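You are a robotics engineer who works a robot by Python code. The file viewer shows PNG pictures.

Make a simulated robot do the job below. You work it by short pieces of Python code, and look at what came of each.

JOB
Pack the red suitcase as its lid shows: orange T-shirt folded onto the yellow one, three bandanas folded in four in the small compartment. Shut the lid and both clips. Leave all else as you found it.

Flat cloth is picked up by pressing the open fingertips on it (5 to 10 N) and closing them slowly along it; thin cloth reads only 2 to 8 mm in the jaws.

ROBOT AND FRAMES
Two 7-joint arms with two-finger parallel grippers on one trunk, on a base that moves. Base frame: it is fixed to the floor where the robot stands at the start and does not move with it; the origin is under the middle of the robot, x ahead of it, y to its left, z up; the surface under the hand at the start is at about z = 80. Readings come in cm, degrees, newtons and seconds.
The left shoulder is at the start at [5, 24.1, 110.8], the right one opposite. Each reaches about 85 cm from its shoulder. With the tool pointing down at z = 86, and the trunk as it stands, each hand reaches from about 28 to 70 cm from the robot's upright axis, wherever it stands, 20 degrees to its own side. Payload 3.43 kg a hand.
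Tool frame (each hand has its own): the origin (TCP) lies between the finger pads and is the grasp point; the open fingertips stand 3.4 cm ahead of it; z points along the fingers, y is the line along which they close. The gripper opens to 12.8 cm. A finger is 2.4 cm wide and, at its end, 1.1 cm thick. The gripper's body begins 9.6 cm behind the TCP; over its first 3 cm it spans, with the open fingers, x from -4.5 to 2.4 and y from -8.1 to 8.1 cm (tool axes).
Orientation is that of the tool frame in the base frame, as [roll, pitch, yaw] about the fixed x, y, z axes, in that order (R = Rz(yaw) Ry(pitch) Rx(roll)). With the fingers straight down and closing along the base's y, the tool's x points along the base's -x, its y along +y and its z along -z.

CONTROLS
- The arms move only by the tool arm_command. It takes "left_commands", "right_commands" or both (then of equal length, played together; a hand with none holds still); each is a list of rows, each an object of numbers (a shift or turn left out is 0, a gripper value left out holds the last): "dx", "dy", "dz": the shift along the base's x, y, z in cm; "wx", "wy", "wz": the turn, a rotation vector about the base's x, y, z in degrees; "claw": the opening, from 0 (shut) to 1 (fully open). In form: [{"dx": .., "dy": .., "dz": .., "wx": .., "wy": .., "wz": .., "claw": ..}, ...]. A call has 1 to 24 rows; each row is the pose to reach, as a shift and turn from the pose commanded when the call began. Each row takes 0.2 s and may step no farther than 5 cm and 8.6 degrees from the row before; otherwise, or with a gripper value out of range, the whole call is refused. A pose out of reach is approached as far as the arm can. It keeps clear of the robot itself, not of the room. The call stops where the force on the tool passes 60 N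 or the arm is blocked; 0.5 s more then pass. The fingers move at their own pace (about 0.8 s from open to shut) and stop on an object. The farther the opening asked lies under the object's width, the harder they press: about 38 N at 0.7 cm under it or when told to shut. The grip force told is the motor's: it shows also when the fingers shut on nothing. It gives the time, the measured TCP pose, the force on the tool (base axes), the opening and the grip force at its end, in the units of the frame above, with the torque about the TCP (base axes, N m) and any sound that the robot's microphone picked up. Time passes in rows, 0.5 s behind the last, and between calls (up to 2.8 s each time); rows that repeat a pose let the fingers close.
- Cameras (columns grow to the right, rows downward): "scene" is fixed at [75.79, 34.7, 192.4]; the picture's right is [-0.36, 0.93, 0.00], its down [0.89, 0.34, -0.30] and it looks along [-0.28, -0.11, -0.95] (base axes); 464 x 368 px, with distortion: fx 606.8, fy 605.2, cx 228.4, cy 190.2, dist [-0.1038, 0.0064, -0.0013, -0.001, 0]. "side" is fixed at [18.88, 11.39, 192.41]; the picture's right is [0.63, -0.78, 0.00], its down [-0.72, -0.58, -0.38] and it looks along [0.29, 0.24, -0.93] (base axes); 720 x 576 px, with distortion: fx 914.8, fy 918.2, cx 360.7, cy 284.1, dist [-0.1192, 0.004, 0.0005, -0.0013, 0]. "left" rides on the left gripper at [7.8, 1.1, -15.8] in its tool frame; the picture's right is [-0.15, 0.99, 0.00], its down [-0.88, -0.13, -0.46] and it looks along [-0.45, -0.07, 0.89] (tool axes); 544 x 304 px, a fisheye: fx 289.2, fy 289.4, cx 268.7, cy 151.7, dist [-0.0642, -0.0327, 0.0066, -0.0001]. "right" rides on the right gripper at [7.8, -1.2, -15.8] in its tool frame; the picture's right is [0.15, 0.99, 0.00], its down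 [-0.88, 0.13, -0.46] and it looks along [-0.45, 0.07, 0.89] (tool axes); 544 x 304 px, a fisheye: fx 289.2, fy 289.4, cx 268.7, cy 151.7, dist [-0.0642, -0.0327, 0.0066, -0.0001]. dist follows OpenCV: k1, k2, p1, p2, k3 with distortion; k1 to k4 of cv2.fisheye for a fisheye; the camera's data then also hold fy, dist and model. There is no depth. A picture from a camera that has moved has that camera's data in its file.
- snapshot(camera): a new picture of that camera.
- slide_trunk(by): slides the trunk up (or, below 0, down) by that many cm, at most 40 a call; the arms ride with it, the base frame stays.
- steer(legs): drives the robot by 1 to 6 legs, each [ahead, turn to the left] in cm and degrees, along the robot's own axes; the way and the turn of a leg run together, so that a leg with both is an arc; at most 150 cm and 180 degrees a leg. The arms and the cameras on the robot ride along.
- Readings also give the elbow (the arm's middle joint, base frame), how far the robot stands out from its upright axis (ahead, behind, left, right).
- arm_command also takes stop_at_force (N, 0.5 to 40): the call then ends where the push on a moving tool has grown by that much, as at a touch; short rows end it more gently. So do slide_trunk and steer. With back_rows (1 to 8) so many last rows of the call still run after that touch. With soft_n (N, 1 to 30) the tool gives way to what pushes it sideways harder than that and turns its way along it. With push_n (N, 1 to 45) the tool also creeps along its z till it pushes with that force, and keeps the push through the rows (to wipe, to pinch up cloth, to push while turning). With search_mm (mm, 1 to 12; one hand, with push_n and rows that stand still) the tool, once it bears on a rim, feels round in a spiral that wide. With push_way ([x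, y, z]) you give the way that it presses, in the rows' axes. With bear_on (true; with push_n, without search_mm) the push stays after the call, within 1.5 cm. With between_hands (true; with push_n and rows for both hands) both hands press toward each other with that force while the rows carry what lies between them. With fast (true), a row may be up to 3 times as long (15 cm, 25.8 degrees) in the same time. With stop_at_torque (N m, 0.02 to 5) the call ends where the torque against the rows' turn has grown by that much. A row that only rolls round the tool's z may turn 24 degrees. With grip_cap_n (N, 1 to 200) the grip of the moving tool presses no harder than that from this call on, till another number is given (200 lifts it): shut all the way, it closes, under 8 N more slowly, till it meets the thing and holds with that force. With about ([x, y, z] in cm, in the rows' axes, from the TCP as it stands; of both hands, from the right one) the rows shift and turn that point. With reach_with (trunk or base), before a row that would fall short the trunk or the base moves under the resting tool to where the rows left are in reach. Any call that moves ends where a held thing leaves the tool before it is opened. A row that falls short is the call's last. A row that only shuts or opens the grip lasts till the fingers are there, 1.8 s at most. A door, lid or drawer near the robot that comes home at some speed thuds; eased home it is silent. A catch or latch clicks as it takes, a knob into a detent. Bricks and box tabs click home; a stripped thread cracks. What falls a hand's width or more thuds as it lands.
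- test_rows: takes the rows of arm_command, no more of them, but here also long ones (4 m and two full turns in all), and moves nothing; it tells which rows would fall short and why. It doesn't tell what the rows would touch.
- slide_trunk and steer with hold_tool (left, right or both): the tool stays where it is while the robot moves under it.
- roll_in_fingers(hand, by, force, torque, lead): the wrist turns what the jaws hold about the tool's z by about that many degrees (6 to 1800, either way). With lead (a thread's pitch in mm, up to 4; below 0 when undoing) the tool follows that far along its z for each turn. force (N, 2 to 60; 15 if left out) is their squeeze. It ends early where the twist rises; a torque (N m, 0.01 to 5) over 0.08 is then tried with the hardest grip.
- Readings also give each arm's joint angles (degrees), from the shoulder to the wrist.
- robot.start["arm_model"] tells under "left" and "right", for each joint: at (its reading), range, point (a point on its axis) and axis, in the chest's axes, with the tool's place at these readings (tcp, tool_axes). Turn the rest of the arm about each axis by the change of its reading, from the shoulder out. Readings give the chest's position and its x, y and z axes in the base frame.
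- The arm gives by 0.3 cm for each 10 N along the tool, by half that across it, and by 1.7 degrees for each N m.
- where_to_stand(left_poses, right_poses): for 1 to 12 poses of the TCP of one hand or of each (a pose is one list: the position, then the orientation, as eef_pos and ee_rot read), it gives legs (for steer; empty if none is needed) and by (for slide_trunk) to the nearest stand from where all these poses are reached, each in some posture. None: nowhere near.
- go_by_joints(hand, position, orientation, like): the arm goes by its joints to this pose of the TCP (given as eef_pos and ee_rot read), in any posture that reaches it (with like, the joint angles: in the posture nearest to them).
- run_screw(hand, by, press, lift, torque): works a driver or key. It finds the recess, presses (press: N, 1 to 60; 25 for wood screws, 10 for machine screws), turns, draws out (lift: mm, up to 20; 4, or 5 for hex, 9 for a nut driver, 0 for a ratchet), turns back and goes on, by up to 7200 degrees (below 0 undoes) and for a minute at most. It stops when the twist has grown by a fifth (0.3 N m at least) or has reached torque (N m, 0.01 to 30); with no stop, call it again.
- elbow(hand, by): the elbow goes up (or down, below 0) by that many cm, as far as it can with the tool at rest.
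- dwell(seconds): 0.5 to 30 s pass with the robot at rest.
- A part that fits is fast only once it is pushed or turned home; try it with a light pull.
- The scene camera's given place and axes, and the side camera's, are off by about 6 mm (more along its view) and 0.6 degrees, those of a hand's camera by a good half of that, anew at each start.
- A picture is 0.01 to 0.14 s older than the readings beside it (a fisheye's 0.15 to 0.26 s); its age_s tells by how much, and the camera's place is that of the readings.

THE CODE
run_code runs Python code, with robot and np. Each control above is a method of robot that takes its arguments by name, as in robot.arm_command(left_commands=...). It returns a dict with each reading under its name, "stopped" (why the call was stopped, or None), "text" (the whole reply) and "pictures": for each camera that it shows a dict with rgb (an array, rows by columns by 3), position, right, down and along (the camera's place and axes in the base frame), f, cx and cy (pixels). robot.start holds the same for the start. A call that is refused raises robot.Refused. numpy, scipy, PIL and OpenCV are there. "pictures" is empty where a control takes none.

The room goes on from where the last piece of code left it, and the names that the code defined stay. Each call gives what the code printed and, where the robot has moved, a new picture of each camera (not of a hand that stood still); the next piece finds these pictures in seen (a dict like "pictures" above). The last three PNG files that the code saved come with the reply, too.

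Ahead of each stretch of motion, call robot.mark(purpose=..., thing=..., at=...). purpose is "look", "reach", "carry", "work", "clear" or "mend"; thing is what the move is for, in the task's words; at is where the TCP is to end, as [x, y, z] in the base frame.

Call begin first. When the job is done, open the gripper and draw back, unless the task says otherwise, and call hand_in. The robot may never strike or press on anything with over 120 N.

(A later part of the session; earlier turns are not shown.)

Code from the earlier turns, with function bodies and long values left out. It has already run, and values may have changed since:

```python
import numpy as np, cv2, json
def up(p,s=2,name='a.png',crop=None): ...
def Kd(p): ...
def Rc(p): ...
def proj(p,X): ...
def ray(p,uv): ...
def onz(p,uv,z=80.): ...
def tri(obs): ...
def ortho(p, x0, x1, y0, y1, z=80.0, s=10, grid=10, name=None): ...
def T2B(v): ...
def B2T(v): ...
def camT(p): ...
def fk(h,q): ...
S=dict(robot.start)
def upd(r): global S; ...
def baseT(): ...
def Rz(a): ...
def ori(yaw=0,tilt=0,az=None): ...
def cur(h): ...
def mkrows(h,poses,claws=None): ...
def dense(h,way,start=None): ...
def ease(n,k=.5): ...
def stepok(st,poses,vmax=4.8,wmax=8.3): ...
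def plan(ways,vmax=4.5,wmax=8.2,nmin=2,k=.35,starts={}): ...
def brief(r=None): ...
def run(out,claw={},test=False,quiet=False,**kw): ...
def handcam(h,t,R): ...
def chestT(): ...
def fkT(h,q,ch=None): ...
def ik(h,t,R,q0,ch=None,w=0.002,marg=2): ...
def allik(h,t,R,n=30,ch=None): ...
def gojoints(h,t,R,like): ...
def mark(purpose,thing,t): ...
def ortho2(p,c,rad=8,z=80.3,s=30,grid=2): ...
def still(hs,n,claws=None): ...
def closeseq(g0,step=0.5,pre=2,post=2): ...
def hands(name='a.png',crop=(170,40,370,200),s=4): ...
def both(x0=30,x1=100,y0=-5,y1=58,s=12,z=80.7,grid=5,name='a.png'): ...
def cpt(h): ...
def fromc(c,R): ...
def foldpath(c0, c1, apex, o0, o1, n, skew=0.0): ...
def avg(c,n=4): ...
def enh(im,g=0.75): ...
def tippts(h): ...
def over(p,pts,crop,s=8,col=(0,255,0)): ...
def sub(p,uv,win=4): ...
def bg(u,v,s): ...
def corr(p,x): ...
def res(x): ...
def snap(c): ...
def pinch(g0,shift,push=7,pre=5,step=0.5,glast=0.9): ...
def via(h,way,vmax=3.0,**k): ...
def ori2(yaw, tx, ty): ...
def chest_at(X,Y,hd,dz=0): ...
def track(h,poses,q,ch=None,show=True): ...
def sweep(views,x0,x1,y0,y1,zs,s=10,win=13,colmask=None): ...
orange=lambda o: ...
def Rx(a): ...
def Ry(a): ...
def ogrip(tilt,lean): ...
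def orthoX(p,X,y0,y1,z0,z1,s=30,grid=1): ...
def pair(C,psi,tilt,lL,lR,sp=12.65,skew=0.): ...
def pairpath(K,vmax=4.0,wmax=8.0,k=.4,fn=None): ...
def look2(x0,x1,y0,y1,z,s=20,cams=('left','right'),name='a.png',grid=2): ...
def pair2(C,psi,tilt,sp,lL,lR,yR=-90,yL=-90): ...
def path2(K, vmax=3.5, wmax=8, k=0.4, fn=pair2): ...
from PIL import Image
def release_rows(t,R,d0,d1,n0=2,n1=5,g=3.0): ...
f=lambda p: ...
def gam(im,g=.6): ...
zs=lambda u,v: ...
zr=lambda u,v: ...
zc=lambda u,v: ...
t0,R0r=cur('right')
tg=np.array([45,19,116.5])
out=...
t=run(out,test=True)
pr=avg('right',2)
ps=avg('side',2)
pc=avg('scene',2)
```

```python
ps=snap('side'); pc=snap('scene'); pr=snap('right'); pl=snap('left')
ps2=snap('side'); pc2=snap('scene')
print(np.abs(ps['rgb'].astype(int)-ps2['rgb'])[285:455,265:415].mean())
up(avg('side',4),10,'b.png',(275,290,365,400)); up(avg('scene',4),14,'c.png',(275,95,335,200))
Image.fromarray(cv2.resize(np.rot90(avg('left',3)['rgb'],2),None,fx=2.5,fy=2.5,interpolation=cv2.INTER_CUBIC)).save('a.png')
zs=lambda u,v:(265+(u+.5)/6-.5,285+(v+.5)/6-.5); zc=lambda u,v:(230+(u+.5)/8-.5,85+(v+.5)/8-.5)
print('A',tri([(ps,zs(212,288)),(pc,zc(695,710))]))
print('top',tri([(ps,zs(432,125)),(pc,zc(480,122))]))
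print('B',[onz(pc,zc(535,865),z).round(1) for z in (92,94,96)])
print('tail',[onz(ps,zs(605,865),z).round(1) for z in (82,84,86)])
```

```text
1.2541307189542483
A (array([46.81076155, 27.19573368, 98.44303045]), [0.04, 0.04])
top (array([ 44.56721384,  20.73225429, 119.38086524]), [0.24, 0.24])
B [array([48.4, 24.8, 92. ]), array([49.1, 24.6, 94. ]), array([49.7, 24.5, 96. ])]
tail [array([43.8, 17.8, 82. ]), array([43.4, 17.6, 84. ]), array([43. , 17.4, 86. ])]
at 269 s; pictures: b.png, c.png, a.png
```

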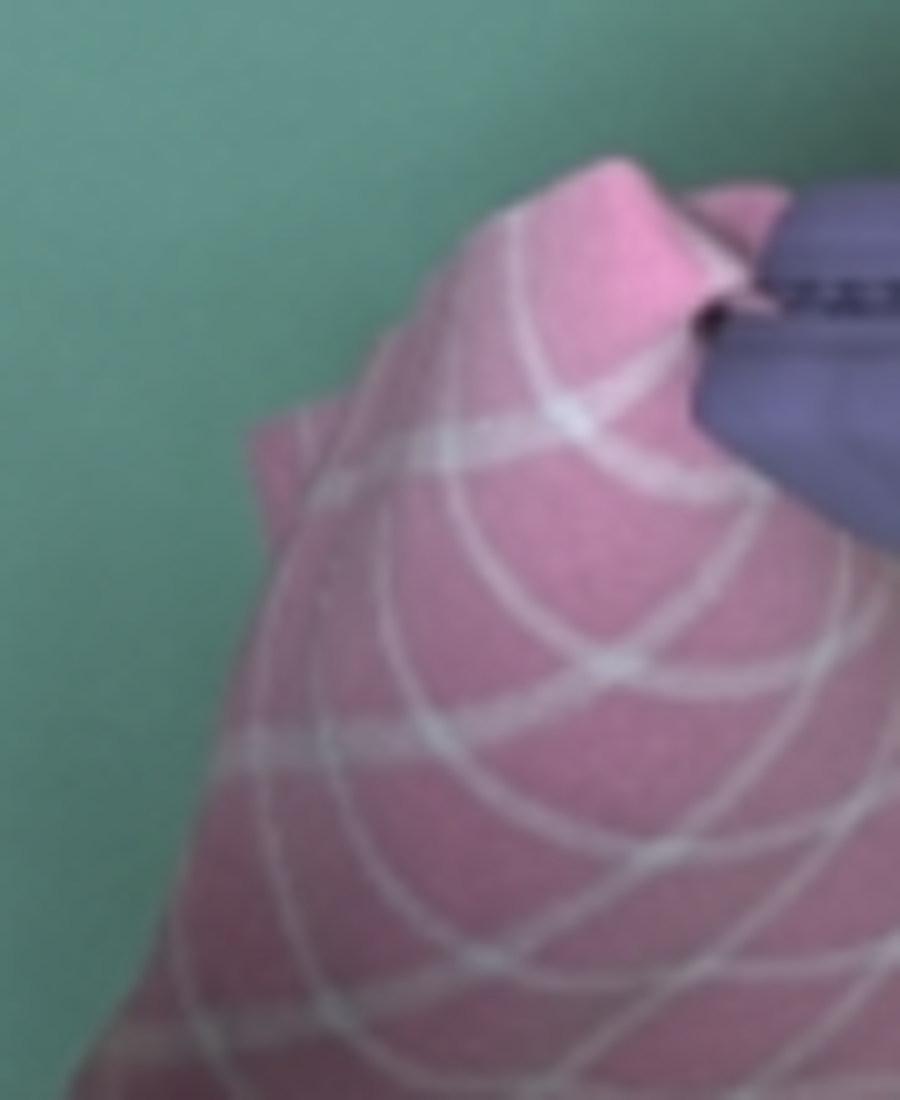

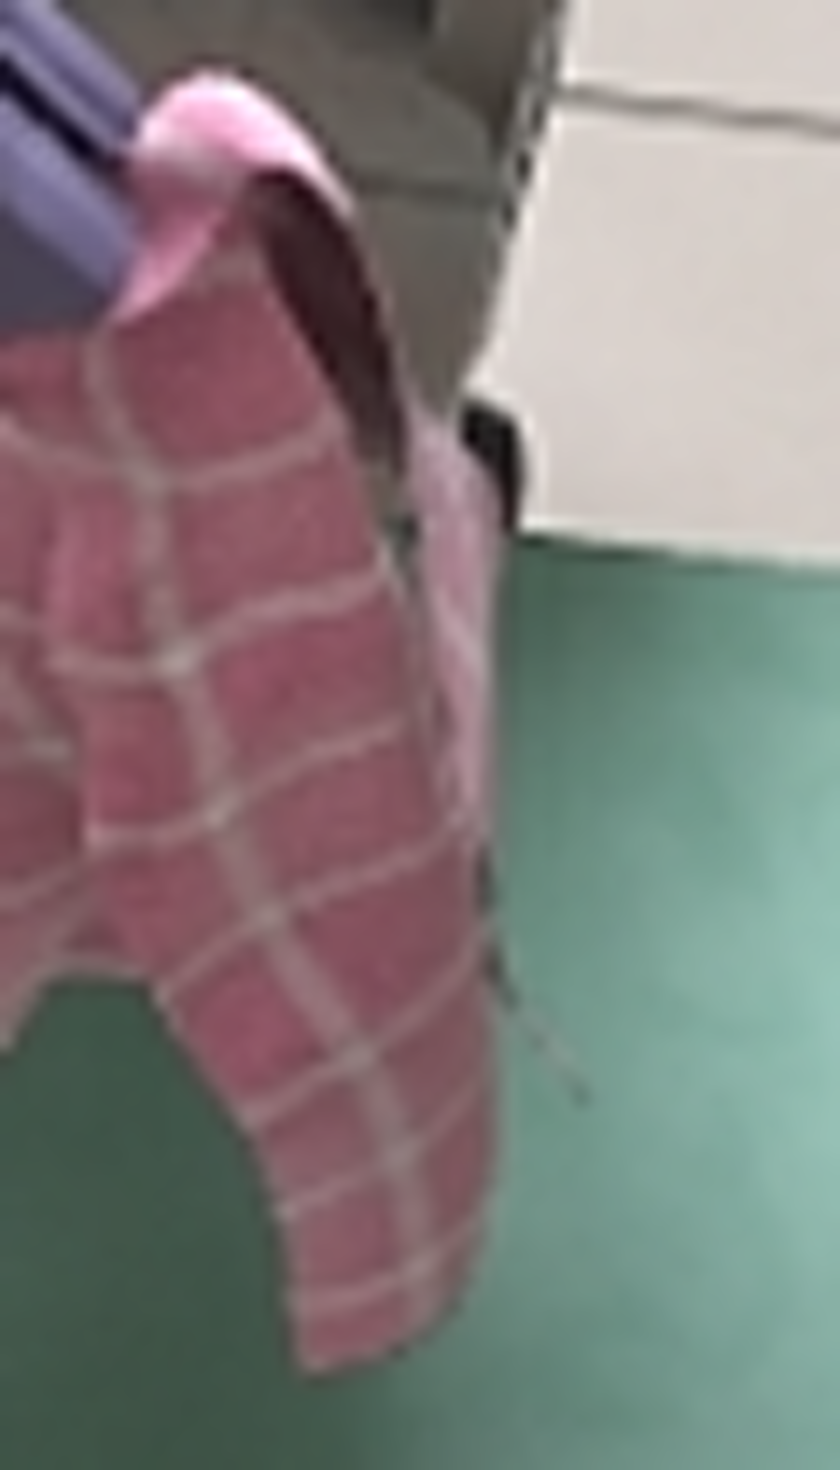

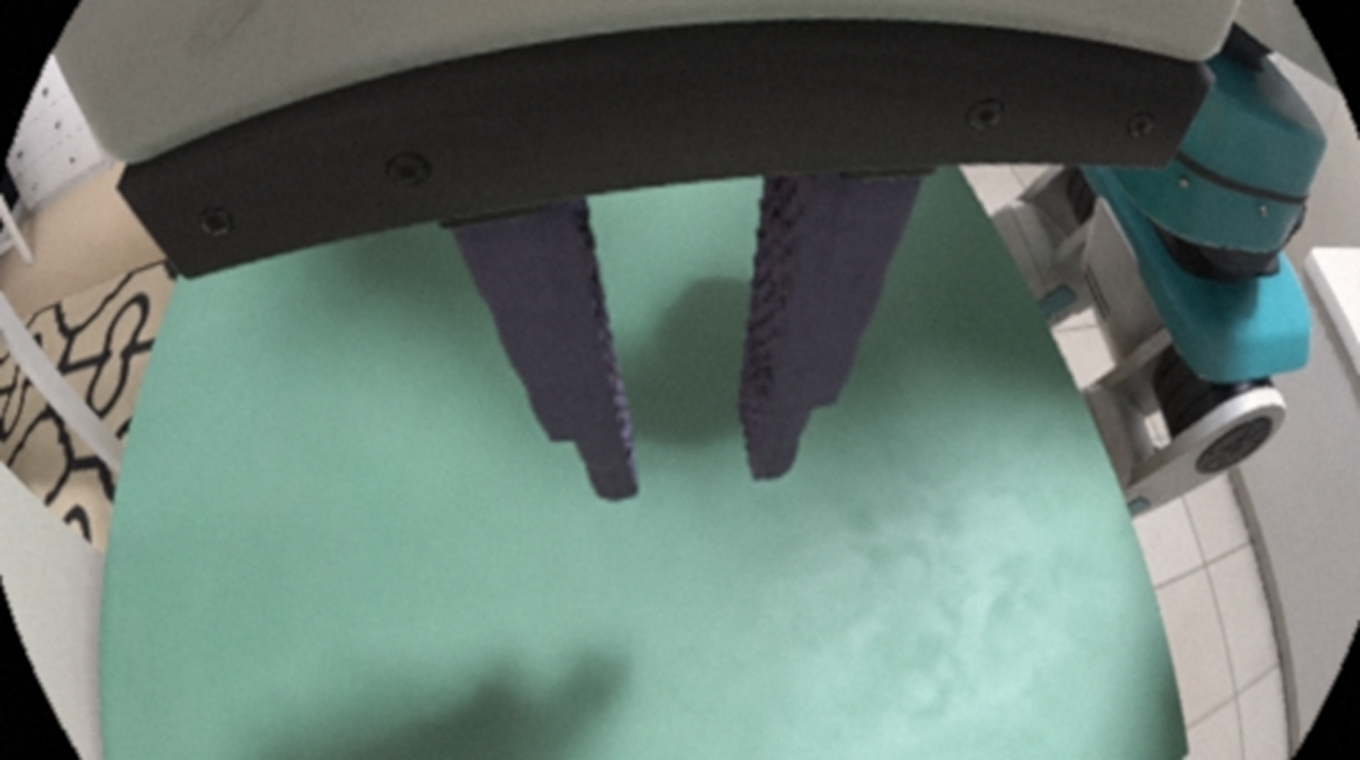

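```python
def raydir(p,uv):
    a=onz(p,uv,80.); b=onz(p,uv,100.); d=a-b; return b,d/np.linalg.norm(d)
def onplane(p,uv,P,n):
    o,d=raydir(p,uv); return o+d*((P-o)@n)/(d@n)
zs=lambda u,v:(275+(u+.5)/10-.5,290+(v+.5)/10-.5); zc=lambda u,v:(275+(u+.5)/14-.5,95+(v+.5)/14-.5)
A=tri([(ps,zs(249,432)),(pc,zc(586,1103))]); print(A); A=A[0]
n=np.cross(raydir(pc,zc(586,1103))[1],raydir(pc,zc(510,1010))[1]); n/=np.linalg.norm(n); print('n',n)
eu=onplane(ps,zs(350,398),A,n)-A; ev=onplane(ps,zs(272,545),A,n)-A
print(eu,np.linalg.norm(eu),ev,np.linalg.norm(ev),np.degrees(np.arccos(eu@ev/np.linalg.norm(eu)/np.linalg.norm(ev))))
print('first line',onplane(ps,zs(303,410),A,n)-A)
```

```text
(array([46.78879627, 27.21886145, 98.39131779]), [0.02, 0.02])
n [-0.64865642  0.69121576  0.31853669]
[-0.0502535  -1.4587358   3.06308176] 3.393067257517114 [-0.95716103 -0.76560192 -0.28779268] 1.259018727265713 86.19648778672456
first line [-0.00172701 -0.78966575  1.71003592]
at 269 s; pictures: none, as the robot has not moved
```

```python
tr,Rr=cur('right'); Z=Rz(40); tr2=np.array([51,17,116.2])
u=eu/np.linalg.norm(eu); v=ev-u*(ev@u); v/=np.linalg.norm(v)
A2=tr2+Z@(A-tr); u2=Z@u; v2=Z@v
def gripframe(u,v,lean=6):
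    z=v*np.cos(np.radians(lean))+u*np.sin(np.radians(lean)); x=-(u-z*(u@z)); x/=np.linalg.norm(x); return np.c_[x,np.cross(z,x),z]
RL=gripframe(u2,v2); G=A2+1.3*u2+1.8*v2; pre=G-8*RL[:,2]
print(A2,G,pre,RL.round(2))
tl,Rl=cur('left')
out=plan({'right':[(tr2,Z@Rr)],'left':[(pre,RL)]},vmax=2.5,wmax=6,k=.45)
t=run(out,test=True)
o2=plan({'left':[(G,RL)]},starts={'left':(pre,RL)})
t2=run({'left':out['left']+o2['left']},test=True)
```

```text
[47.23390319 24.62324696 98.36753777] [47.2012208  22.50138789 99.02071918] [ 48.64680052  30.21646628 100.56599088] [[-0.29  0.94 -0.18]
 [ 0.24 -0.11 -0.96]
 [-0.93 -0.32 -0.19]]
15 rows: every row is in reach
17 rows: every row is in reach
at 269 s; pictures: scene, side
```

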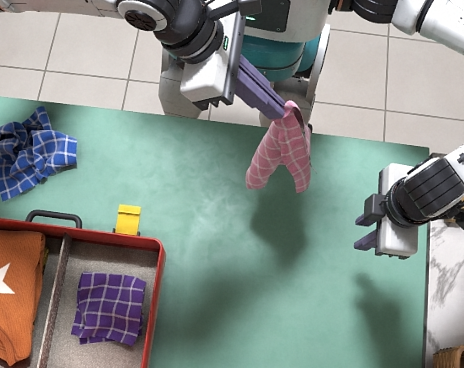

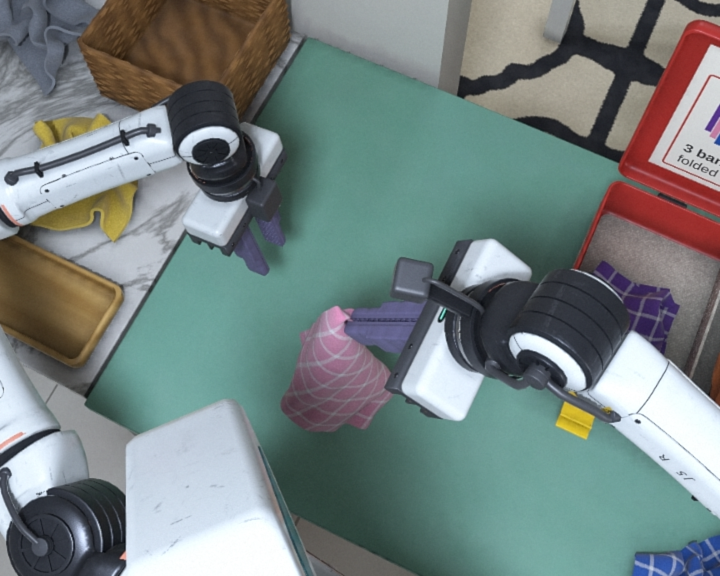

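```python
mark('reach','pink bandana',G)
r=run(out,claw={'left':4.0/12.8})
print(S.get('left_elbow'))
```

```text
stopped: None | t 273.4
left tip [ 48.69  30.25 100.62] tilt 79 az -101 y [ 0.94 -0.12 -0.32] F [ 0.6 -1.2  0.1] gap 4.0 grip 0.0 q [28.4, 83.9, -33.0, 99.4, 163.6, -81.5, -72.7]
right tip [ 51.05  16.99 116.24] tilt 35 az 125 y [0.77 0.63 0.05] F [-0.4 -3.3 -0.9] gap 0.21 grip 20.0 q [114.7, -2.3, -74.0, 45.5, -45.2, 105.6, -69.3]
left joints allow a turn about the tool's z of: [140.0, -240.0] | right joints allow a turn about the tool's z of: [270.0, -110.0]
[9.6, 68.1, 107.7]
at 273 s; pictures: scene, right, left, side
```

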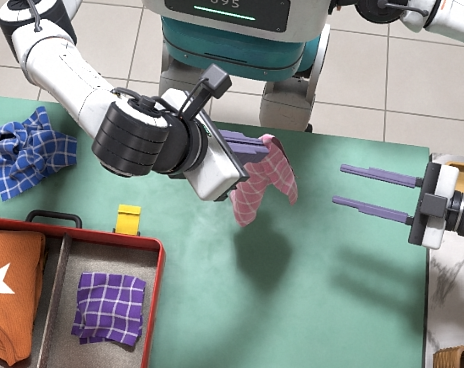

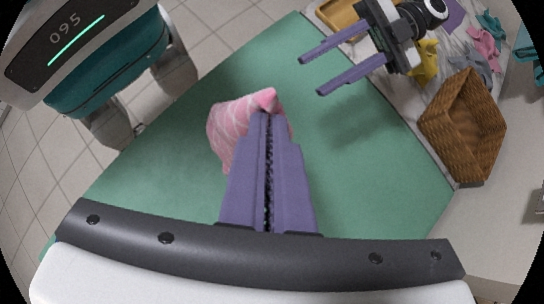

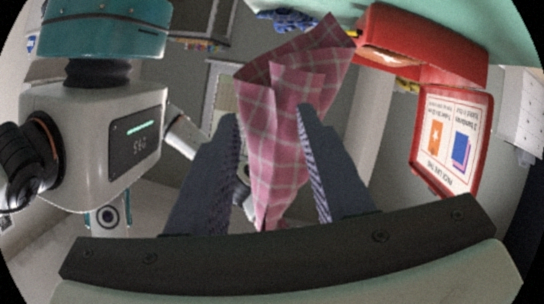

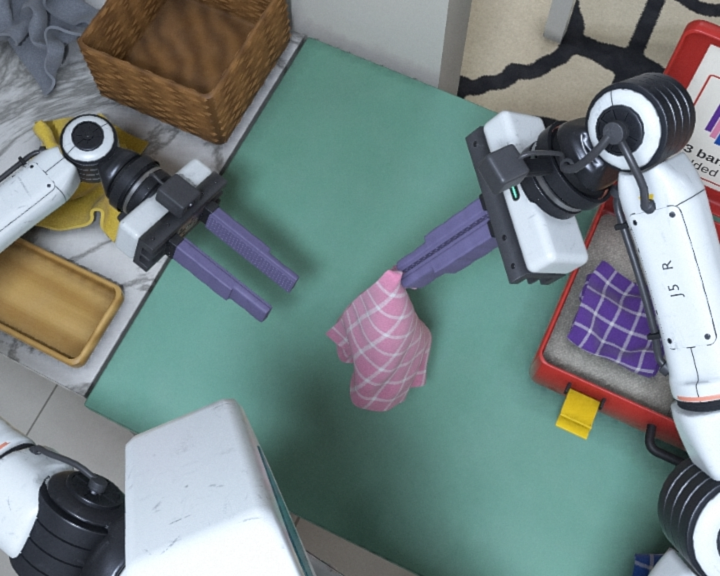

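```python
ps=avg('side',2); pc=avg('scene',2); pl=avg('left',2); pr=avg('right',2)
def zoomat(p,P,hw,s,name):
    u=proj(p,np.array([P],float))[0].round().astype(int); o=np.maximum(u-hw,0)
    im=cv2.resize(p['rgb'][o[1]:o[1]+2*hw,o[0]:o[0]+2*hw],None,fx=s,fy=s,interpolation=cv2.INTER_CUBIC)
    Image.fromarray(im).save(name); return lambda a,b:(o[0]+(a+.5)/s-.5,o[1]+(b+.5)/s-.5)
zs=zoomat(ps,A2,50,9,'a.png'); zc=zoomat(pc,A2,40,11,'b.png'); zl=zoomat(pl,A2,90,5,'c.png')
```

```text
at 275 s; pictures: a.png, b.png, c.png
```

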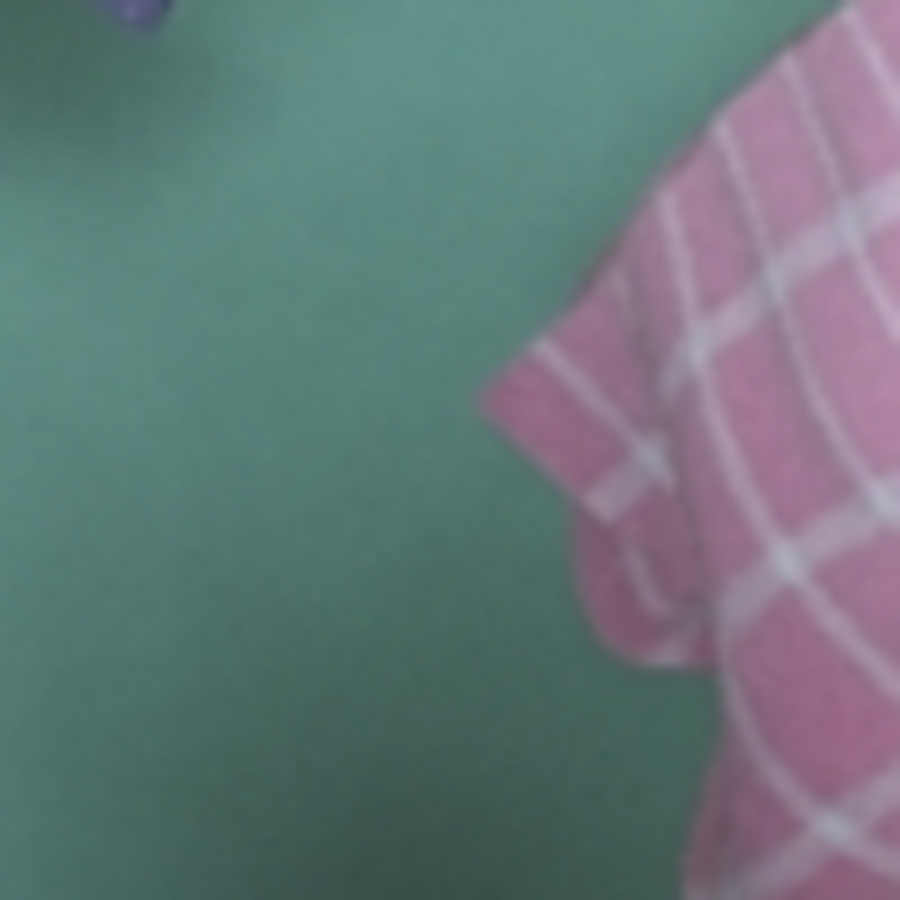

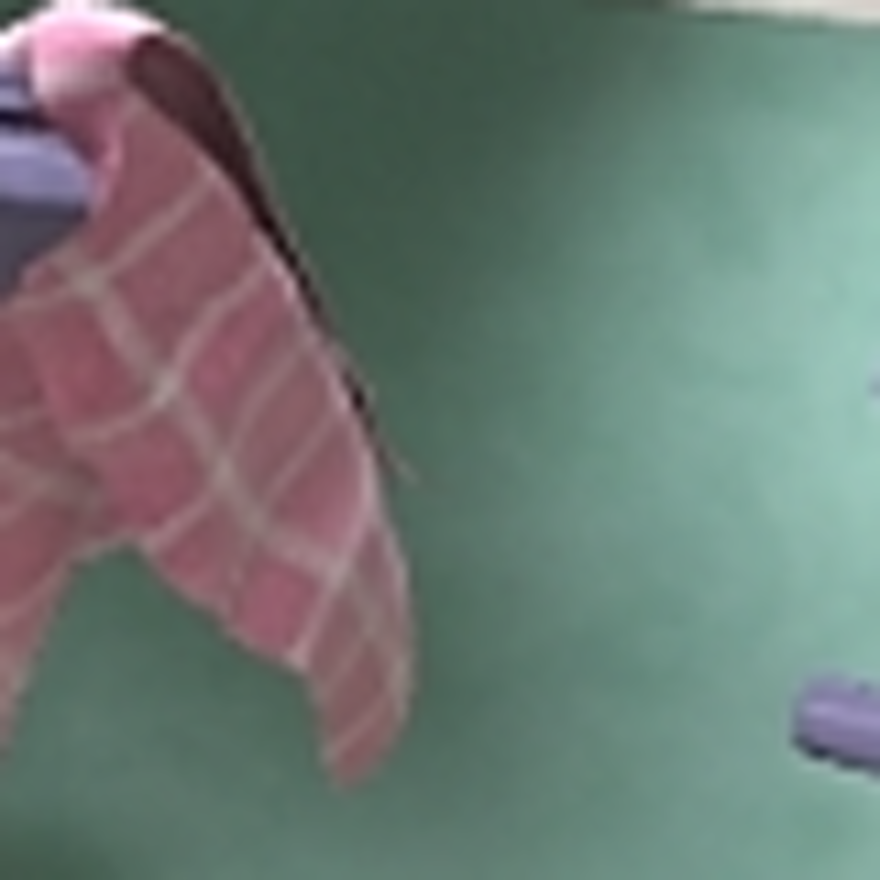

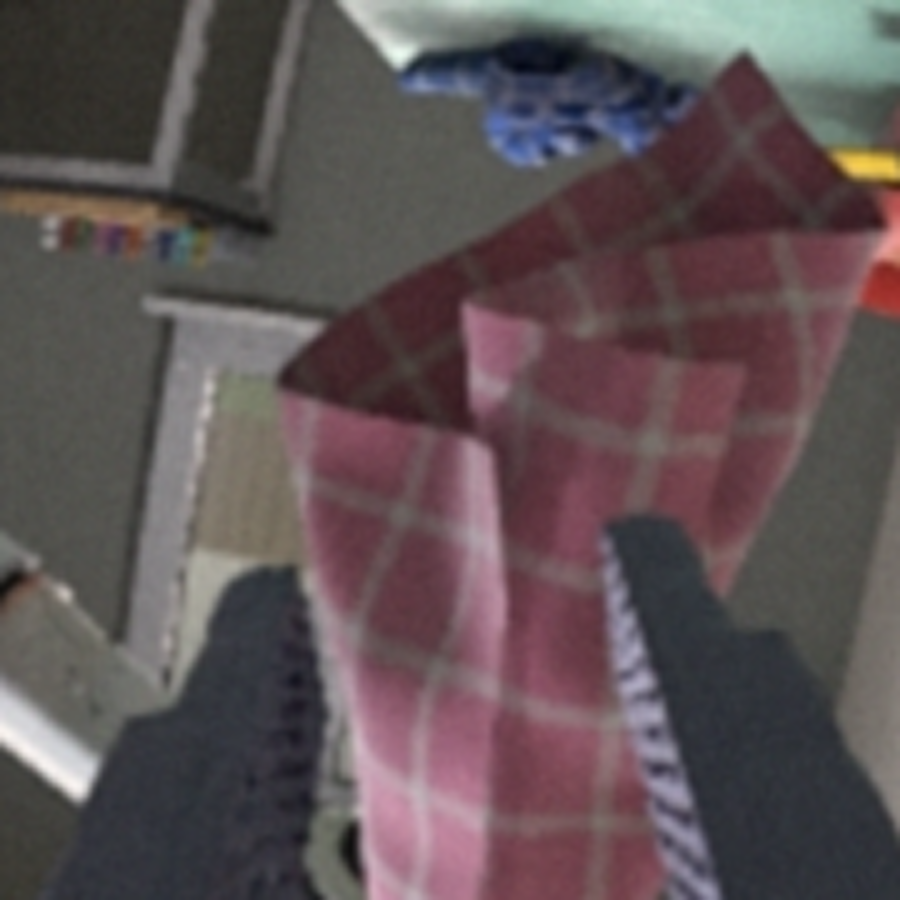

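```python
print('A',tri([(ps,zs(477,402)),(pc,zc(413,478)),(pl,zl(492,445))]))
print('A-line1',tri([(ps,zs(603,515)),(pl,zl(430,425))]))
print('B',tri([(pc,zc(350,790)),(pl,zl(743,365))]))
print('lobe',tri([(ps,zs(590,625)),(pl,zl(465,305))]))
ims=[]
for i in range(6):
    q=snap('left'); u=proj(q,np.array([A2]))[0].round().astype(int); ims.append(cv2.resize(q['rgb'][u[1]-60:u[1]+50,u[0]-45:u[0]+70],None,fx=4,fy=4,interpolation=cv2.INTER_CUBIC))
Image.fromarray(np.vstack([np.hstack(ims[:3]),np.hstack(ims[3:])])).save('a.png')
```

```text
A (array([47.90588611, 24.35801845, 98.45757064]), [0.25, 0.25, 0.06])
A-line1 (array([46.90737055, 22.66168096, 98.45627965]), [0.41, 0.41])
B (array([52.01699949, 23.81153732, 96.0444609 ]), [0.05, 0.05])
lobe (array([46.69990927, 22.55256508, 95.97159037]), [0.0, 0.0])
at 275 s; pictures: a.png
```

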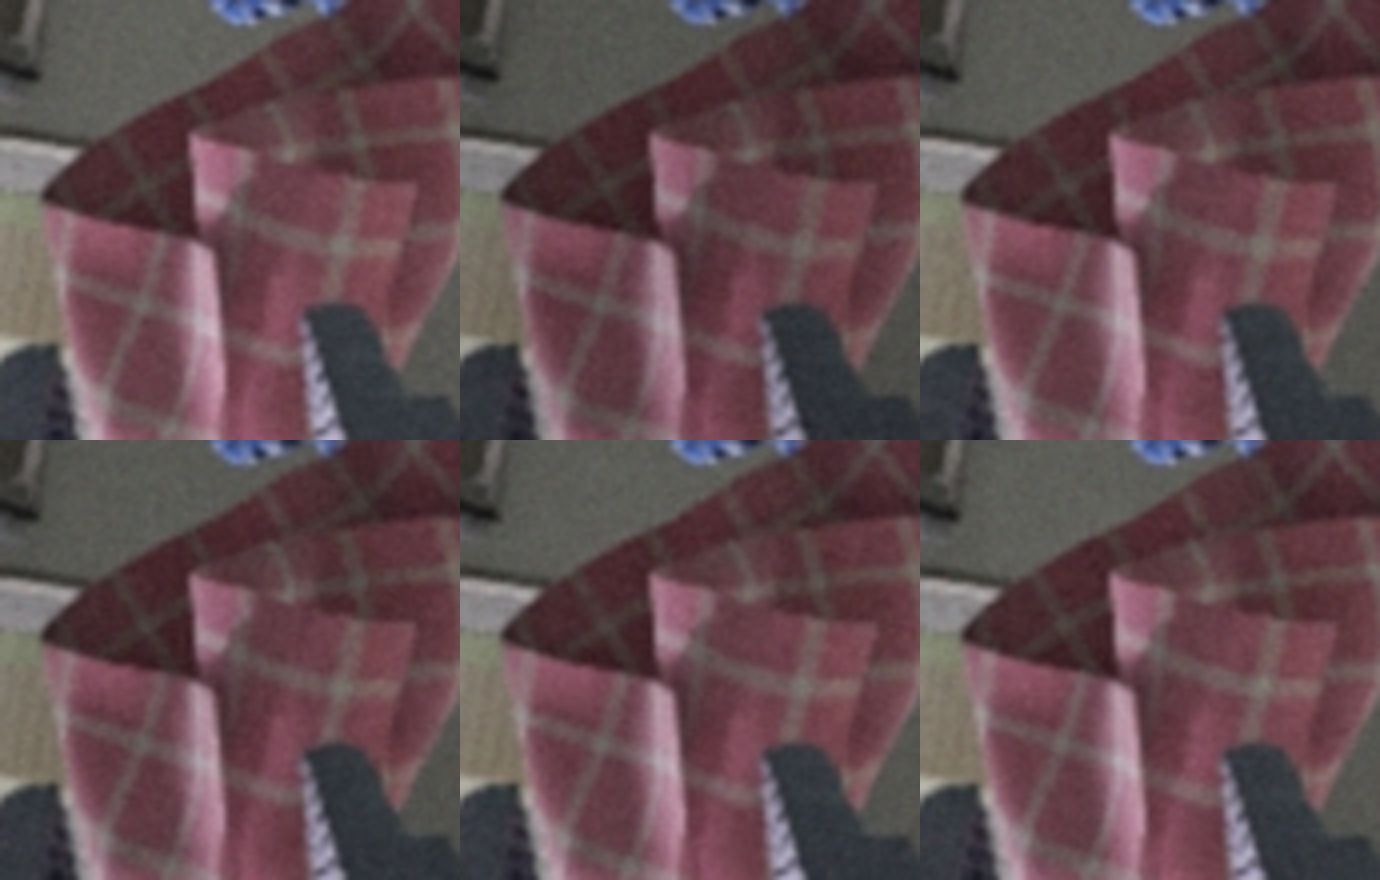

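```python
ps=avg('side',5); pc=avg('scene',5); pl=avg('left',5)
zs=zoomat(ps,A2,40,11,'a.png'); zc=zoomat(pc,A2,30,14,'b.png'); zl=zoomat(pl,A2,65,7,'c.png')
```

```text
at 275 s; pictures: a.png, b.png, c.png
```

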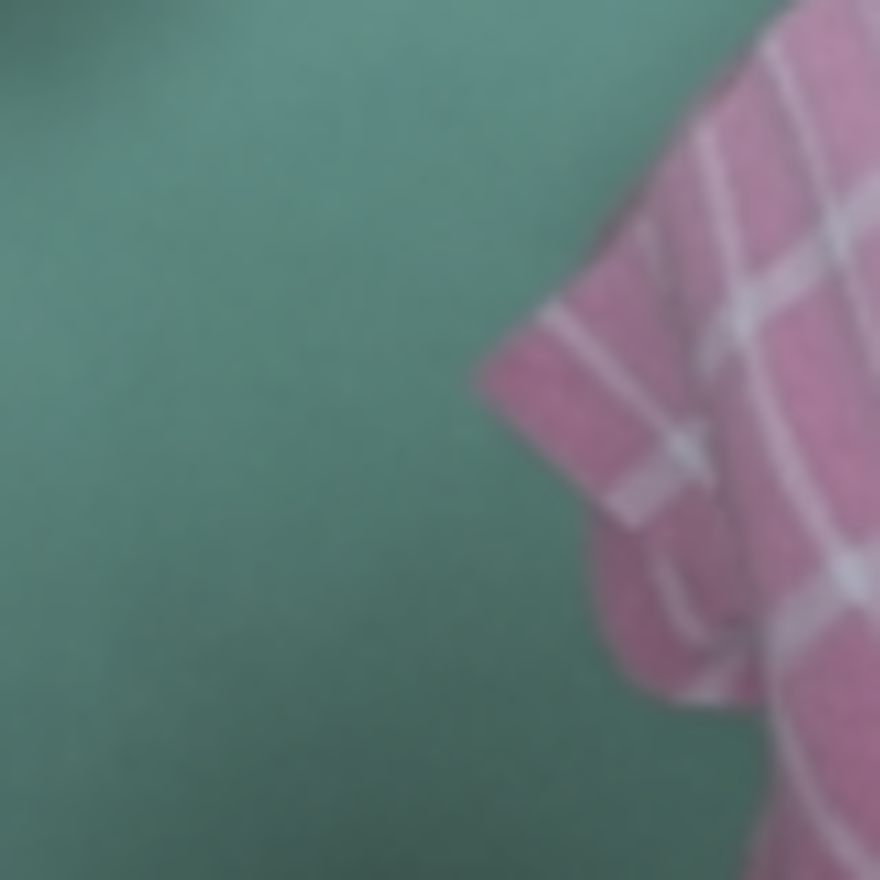

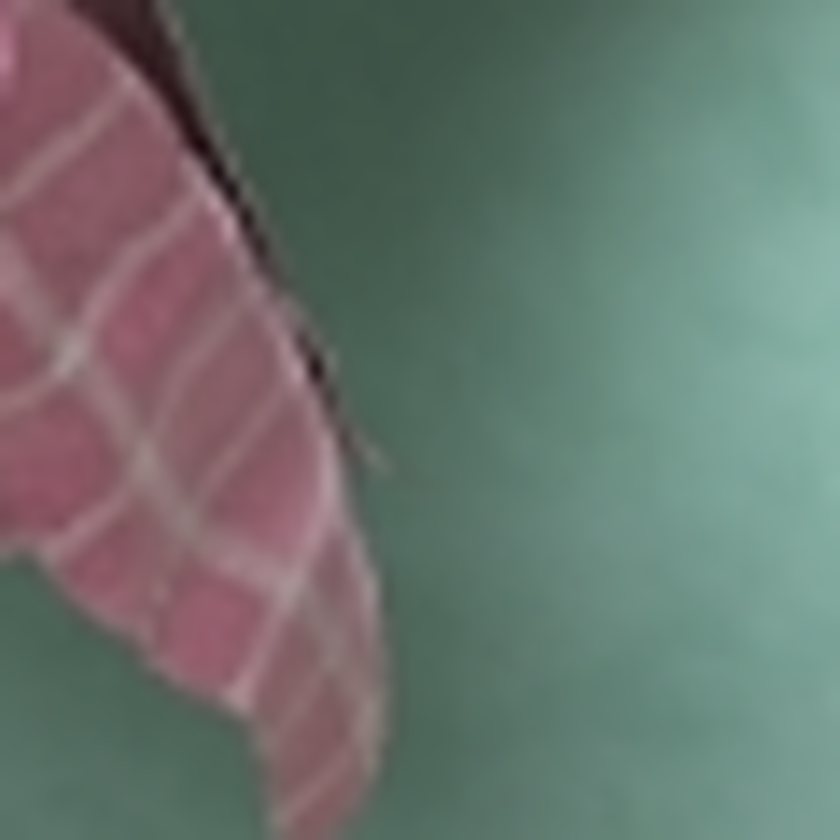

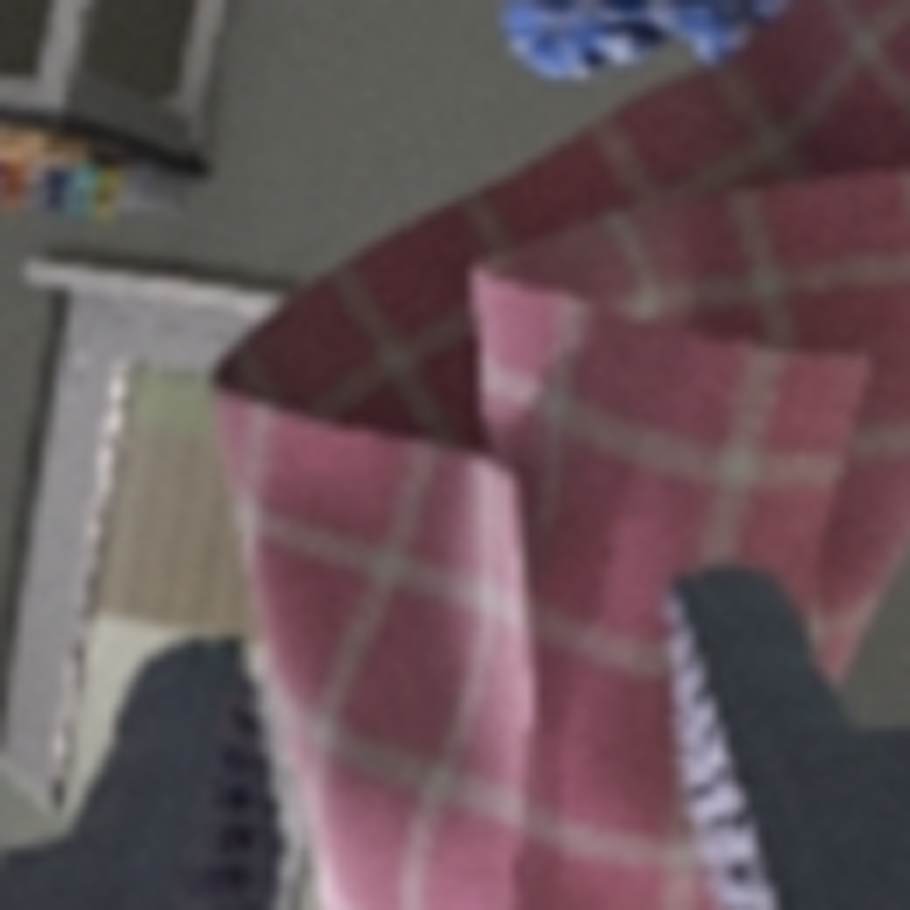

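```python
A=tri([(ps,zs(470,377)),(pc,zc(385,468)),(pl,zl(515,478))]); print('A',A); A=tri([(ps,zs(470,377)),(pl,zl(515,478))]); print(A); A=A[0]
P1=tri([(ps,zs(620,515)),(pl,zl(482,457))]); print(P1)
Q1=tri([(ps,zs(548,308)),(pl,zl(528,615))]); print(Q1)
X1=tri([(ps,zs(685,447)),(pl,zl(493,597))]); print(X1)
u=Q1[0]-A; v=P1[0]-A; print(np.linalg.norm(u),np.linalg.norm(v)); u/=np.linalg.norm(u); v-=u*(u@v); v/=np.linalg.norm(v); print(u,v,u2,v2)
```

```text
A (array([47.9269307 , 24.36354837, 98.55808865]), [0.27, 0.27, 0.06])
(array([47.98675692, 24.65533308, 98.48616541]), [0.02, 0.02])
(array([47.31406277, 22.70885962, 98.43153456]), [0.03, 0.03])
(array([ 48.42349594,  23.9608214 , 100.23575167]), [0.0, 0.0])
(array([ 47.71127287,  22.12855954, 100.32750776]), [0.01, 0.01])
1.9323921715806192 2.060160404914059
[ 0.22600951 -0.35940514  0.90539916] [-0.39281936 -0.88415345 -0.25291428] [ 0.26499943 -0.33885529  0.90274714] [-0.20954536 -0.93408177 -0.28910548]
at 275 s; pictures: none, as the robot has not moved
```

```python
RL=gripframe(u,v); G=A+1.25*u+1.7*v
out=plan({'left':[(G-4*RL[:,2],RL),(G,RL)]},vmax=1.5,k=.5); n=len(out['left'])
cl=list(np.linspace(3.8,2.8,n)/12.8)
out['left']+=[(G,RL)]*4; cl+=[2.8/12.8,1.3/12.8,0,0]
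t=run(out,test=True)
if 'every row' in t['text']:
    mark('reach','pink bandana',G)
    r=run(out,claw={'left':cl})
    ps=avg('side',2); pc=avg('scene',2); pl=avg('left',2)
    zs=zoomat(ps,G,50,9,'a.png'); zc=zoomat(pc,G,40,11,'b.png'); zl=zoomat(pl,G,90,5,'c.png')
```

```text
12 rows: every row is in reach
stopped: None | t 278.5
left tip [47.58 22.67 99.12] tilt 81 az -112 y [ 0.89 -0.3  -0.34] F [ 0.5 -0.2  0.3] gap 0.16 grip 38.2 q [37.0, 65.4, -35.8, 99.6, 151.2, -83.6, -61.8]
right tip [ 51.04  16.94 116.27] tilt 35 az 125 y [0.77 0.63 0.05] F [-0.3 -3.1 -0.2] gap 0.21 grip 19.6 q [114.8, -2.2, -74.0, 45.6, -45.3, 105.6, -69.2]
left joints allow a turn about the tool's z of: [140.0, -240.0]
at 280 s; pictures: scene, left, side, a.png, b.png, c.png
```

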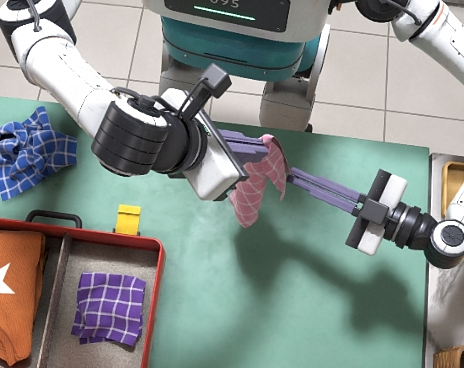

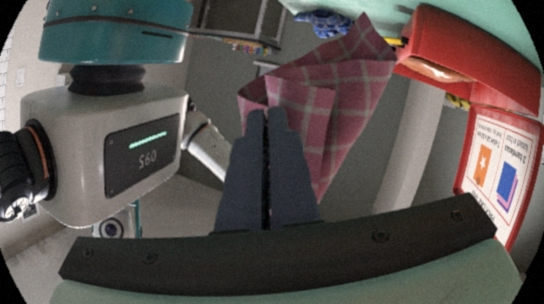

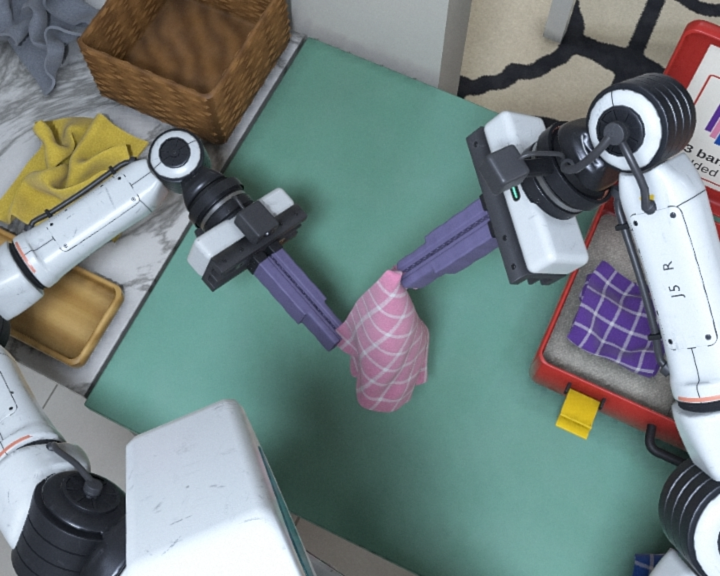

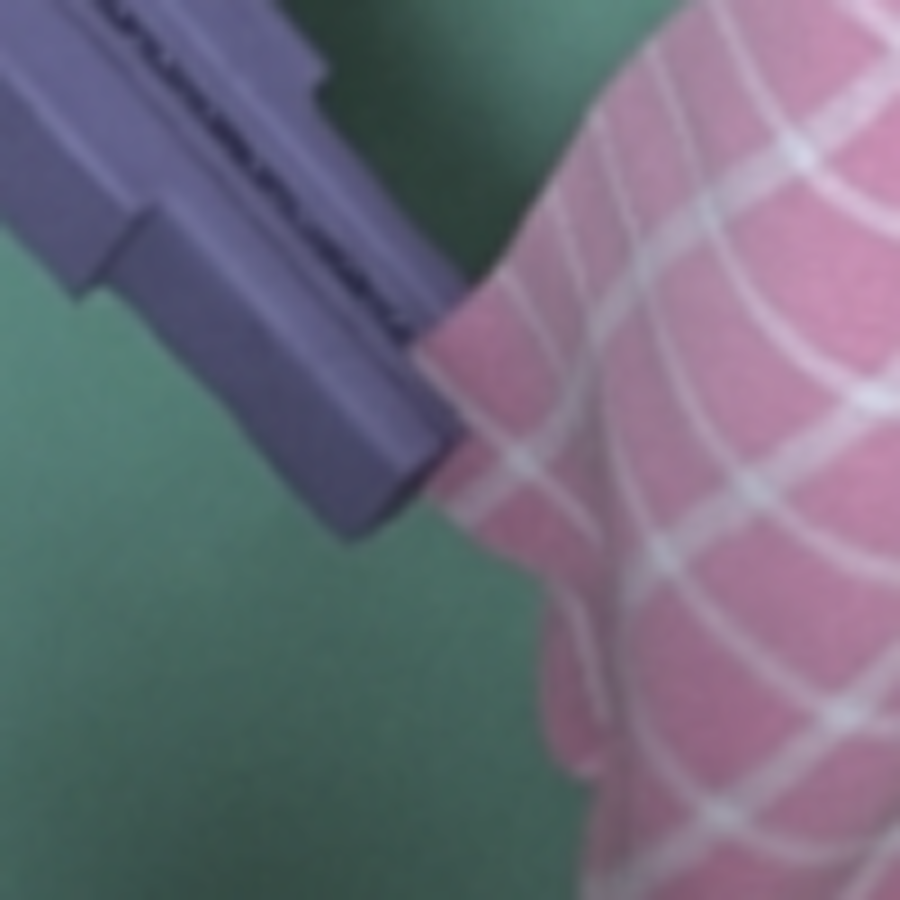

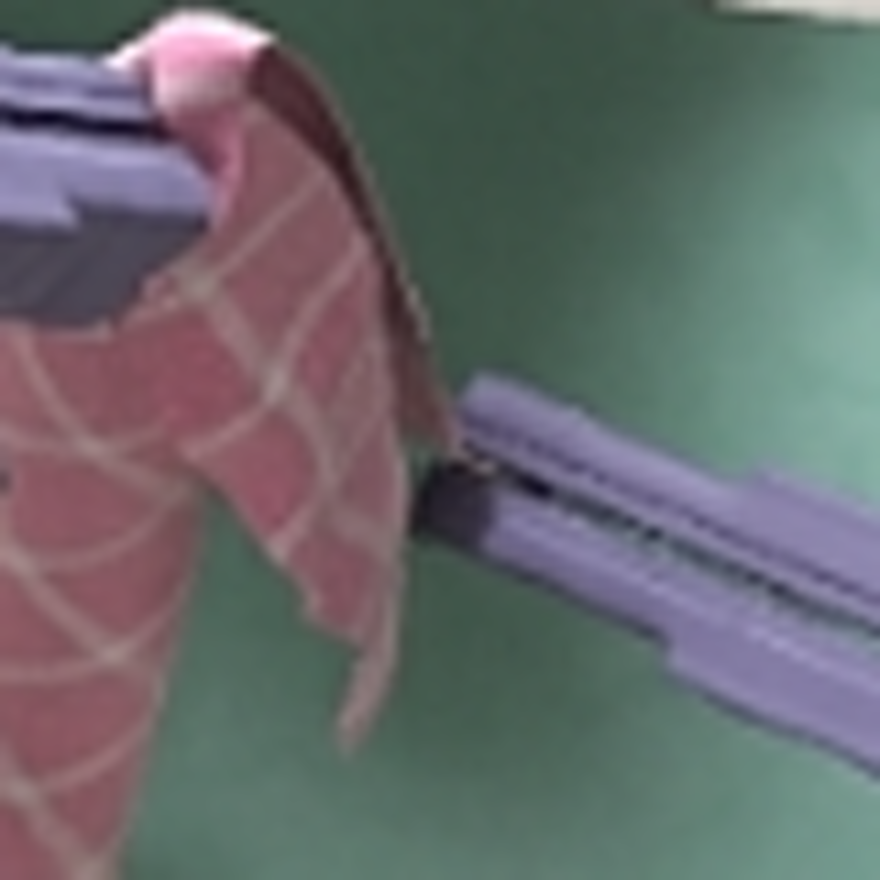

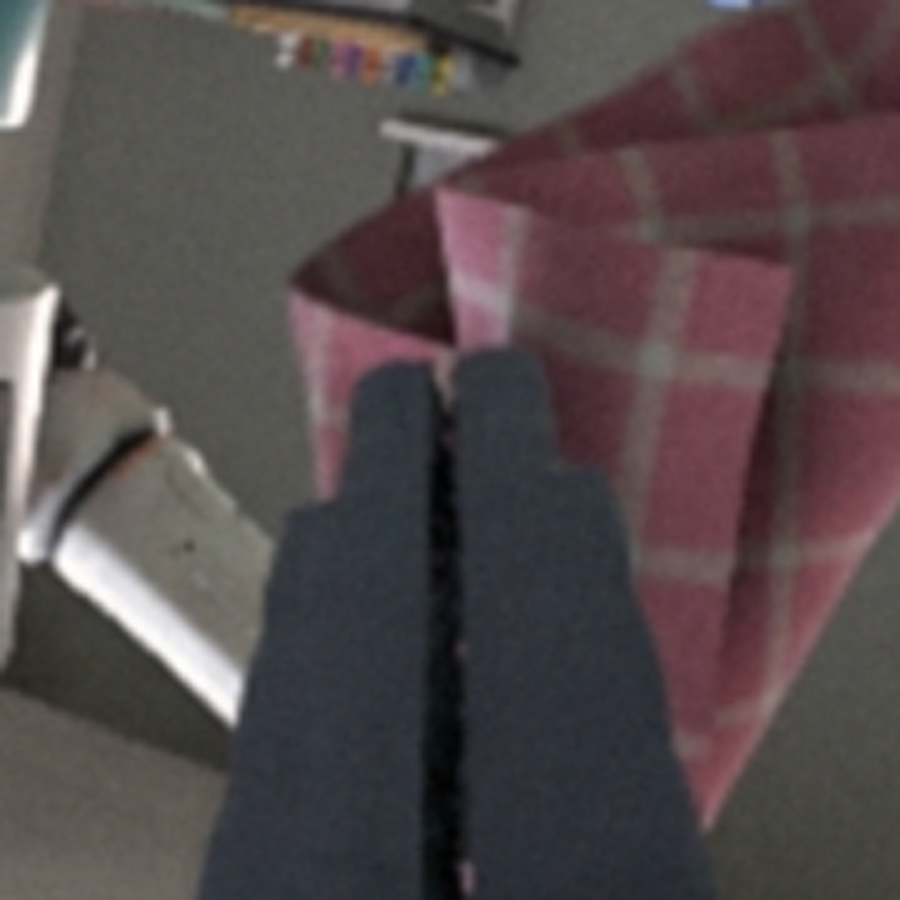

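```python
def pair3(C,psi,tilt,sp,lL,lR,dx=0,dz=0):
    q=pair2(C,psi,tilt,sp,lL,lR); d=np.array([dx/2,0,dz/2])
    return {'left':(q['left'][0]+d,q['left'][1]),'right':(q['right'][0]-d,q['right'][1])}
def P3(k): return pair3(k[:3],*k[3:])
H0=[58,16,105.5,0,5,22.3,8,8,0,2.6]
q=P3(H0)
midR=(np.array([53.5,12,113.5]),ori2(-65,-3,22)); midL=(np.array([51.5,27.5,105]),ori(-100,45,-100))
out=plan({'right':[midR,q['right']],'left':[midL,q['left']]},vmax=2.2,wmax=7)
print([round(float(np.linalg.norm(a[0]-b[0])),1) for a,b in zip(out['left'],out['right'])])
t=run(out,test=True)
for k in ([39,16,91,0,-8,23.3,8,6,0,2.6],[51,16,82,0,0,23.3,5,5,2.6,0]):
    q2=P3(k); run({h:[out[h][len(out[h])//2],out[h][-1],q2[h]] for h in out},test=True)
for tg in ([48,16,80.5],[52,17.5,80.5]):
    run({'right':[out['right'][-1],(np.array(tg,float),ori(0,0)),(np.array(tg,float)+[0,0,10],ori(0,0))]},test=True)
```

```text
[18.0, 17.7, 17.4, 17.4, 17.6, 17.9, 18.2, 18.6, 19.0, 19.6, 20.3, 21.0, 21.8, 22.5]
14 rows: every row is in reach
3 rows: every row is in reach
3 rows: every row is in reach
3 rows: every row is in reach
3 rows: every row is in reach
at 280 s; pictures: scene, side
```

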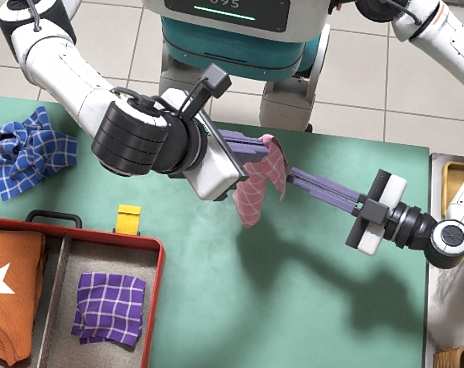

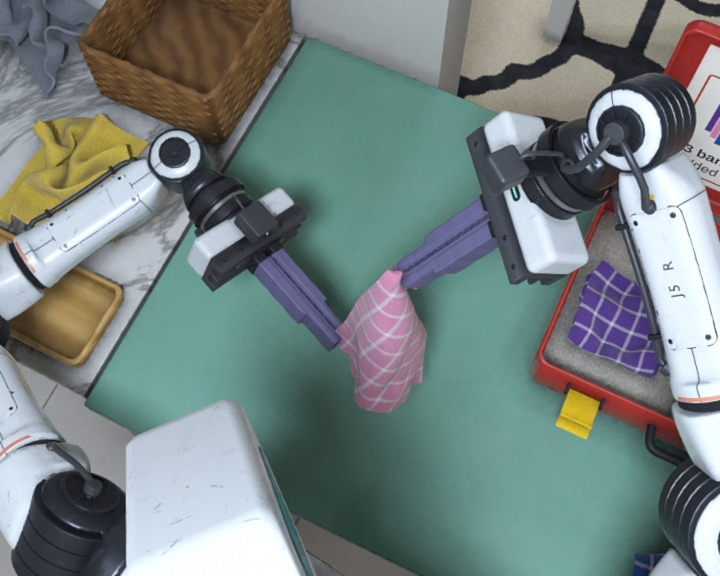

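```python
H0=[59,17,105.5,0,5,22.0,8,8,0,2.6]; q=P3(H0)
midR=(np.array([54,12.5,113.5]),ori2(-65,-3,22)); midL=(np.array([52,28,105]),ori(-100,45,-100))
out=plan({'right':[midR,q['right']],'left':[midL,q['left']]},vmax=2.0,wmax=6.5,k=.45)
t=run(out,test=True)
if 'every row' in t['text']:
    mark('work','pink bandana',q['left'][0])
    r=run(out); KC=H0
```

```text
15 rows: every row is in reach
stopped: None | t 283.9
left tip [ 59.03  28.07 106.88] tilt 10 az -58 y [ 1.   -0.    0.09] F [-1.2 -0.7 -0.9] gap 0.16 grip 37.7 q [106.5, 46.7, -70.5, 92.8, 104.7, -110.6, -32.0]
right tip [ 58.99   6.   104.14] tilt 9 az 57 y [1.   0.   0.09] F [-0.4 -0.5  0.2] gap 0.21 grip 19.8 q [117.4, 12.2, -93.0, 74.5, -64.9, 90.4, -33.0]
left joints allow a turn about the tool's z of: [140.0, -210.0] | right joints allow a turn about the tool's z of: [230.0, -140.0]
at 284 s; pictures: scene, right, left, side
```

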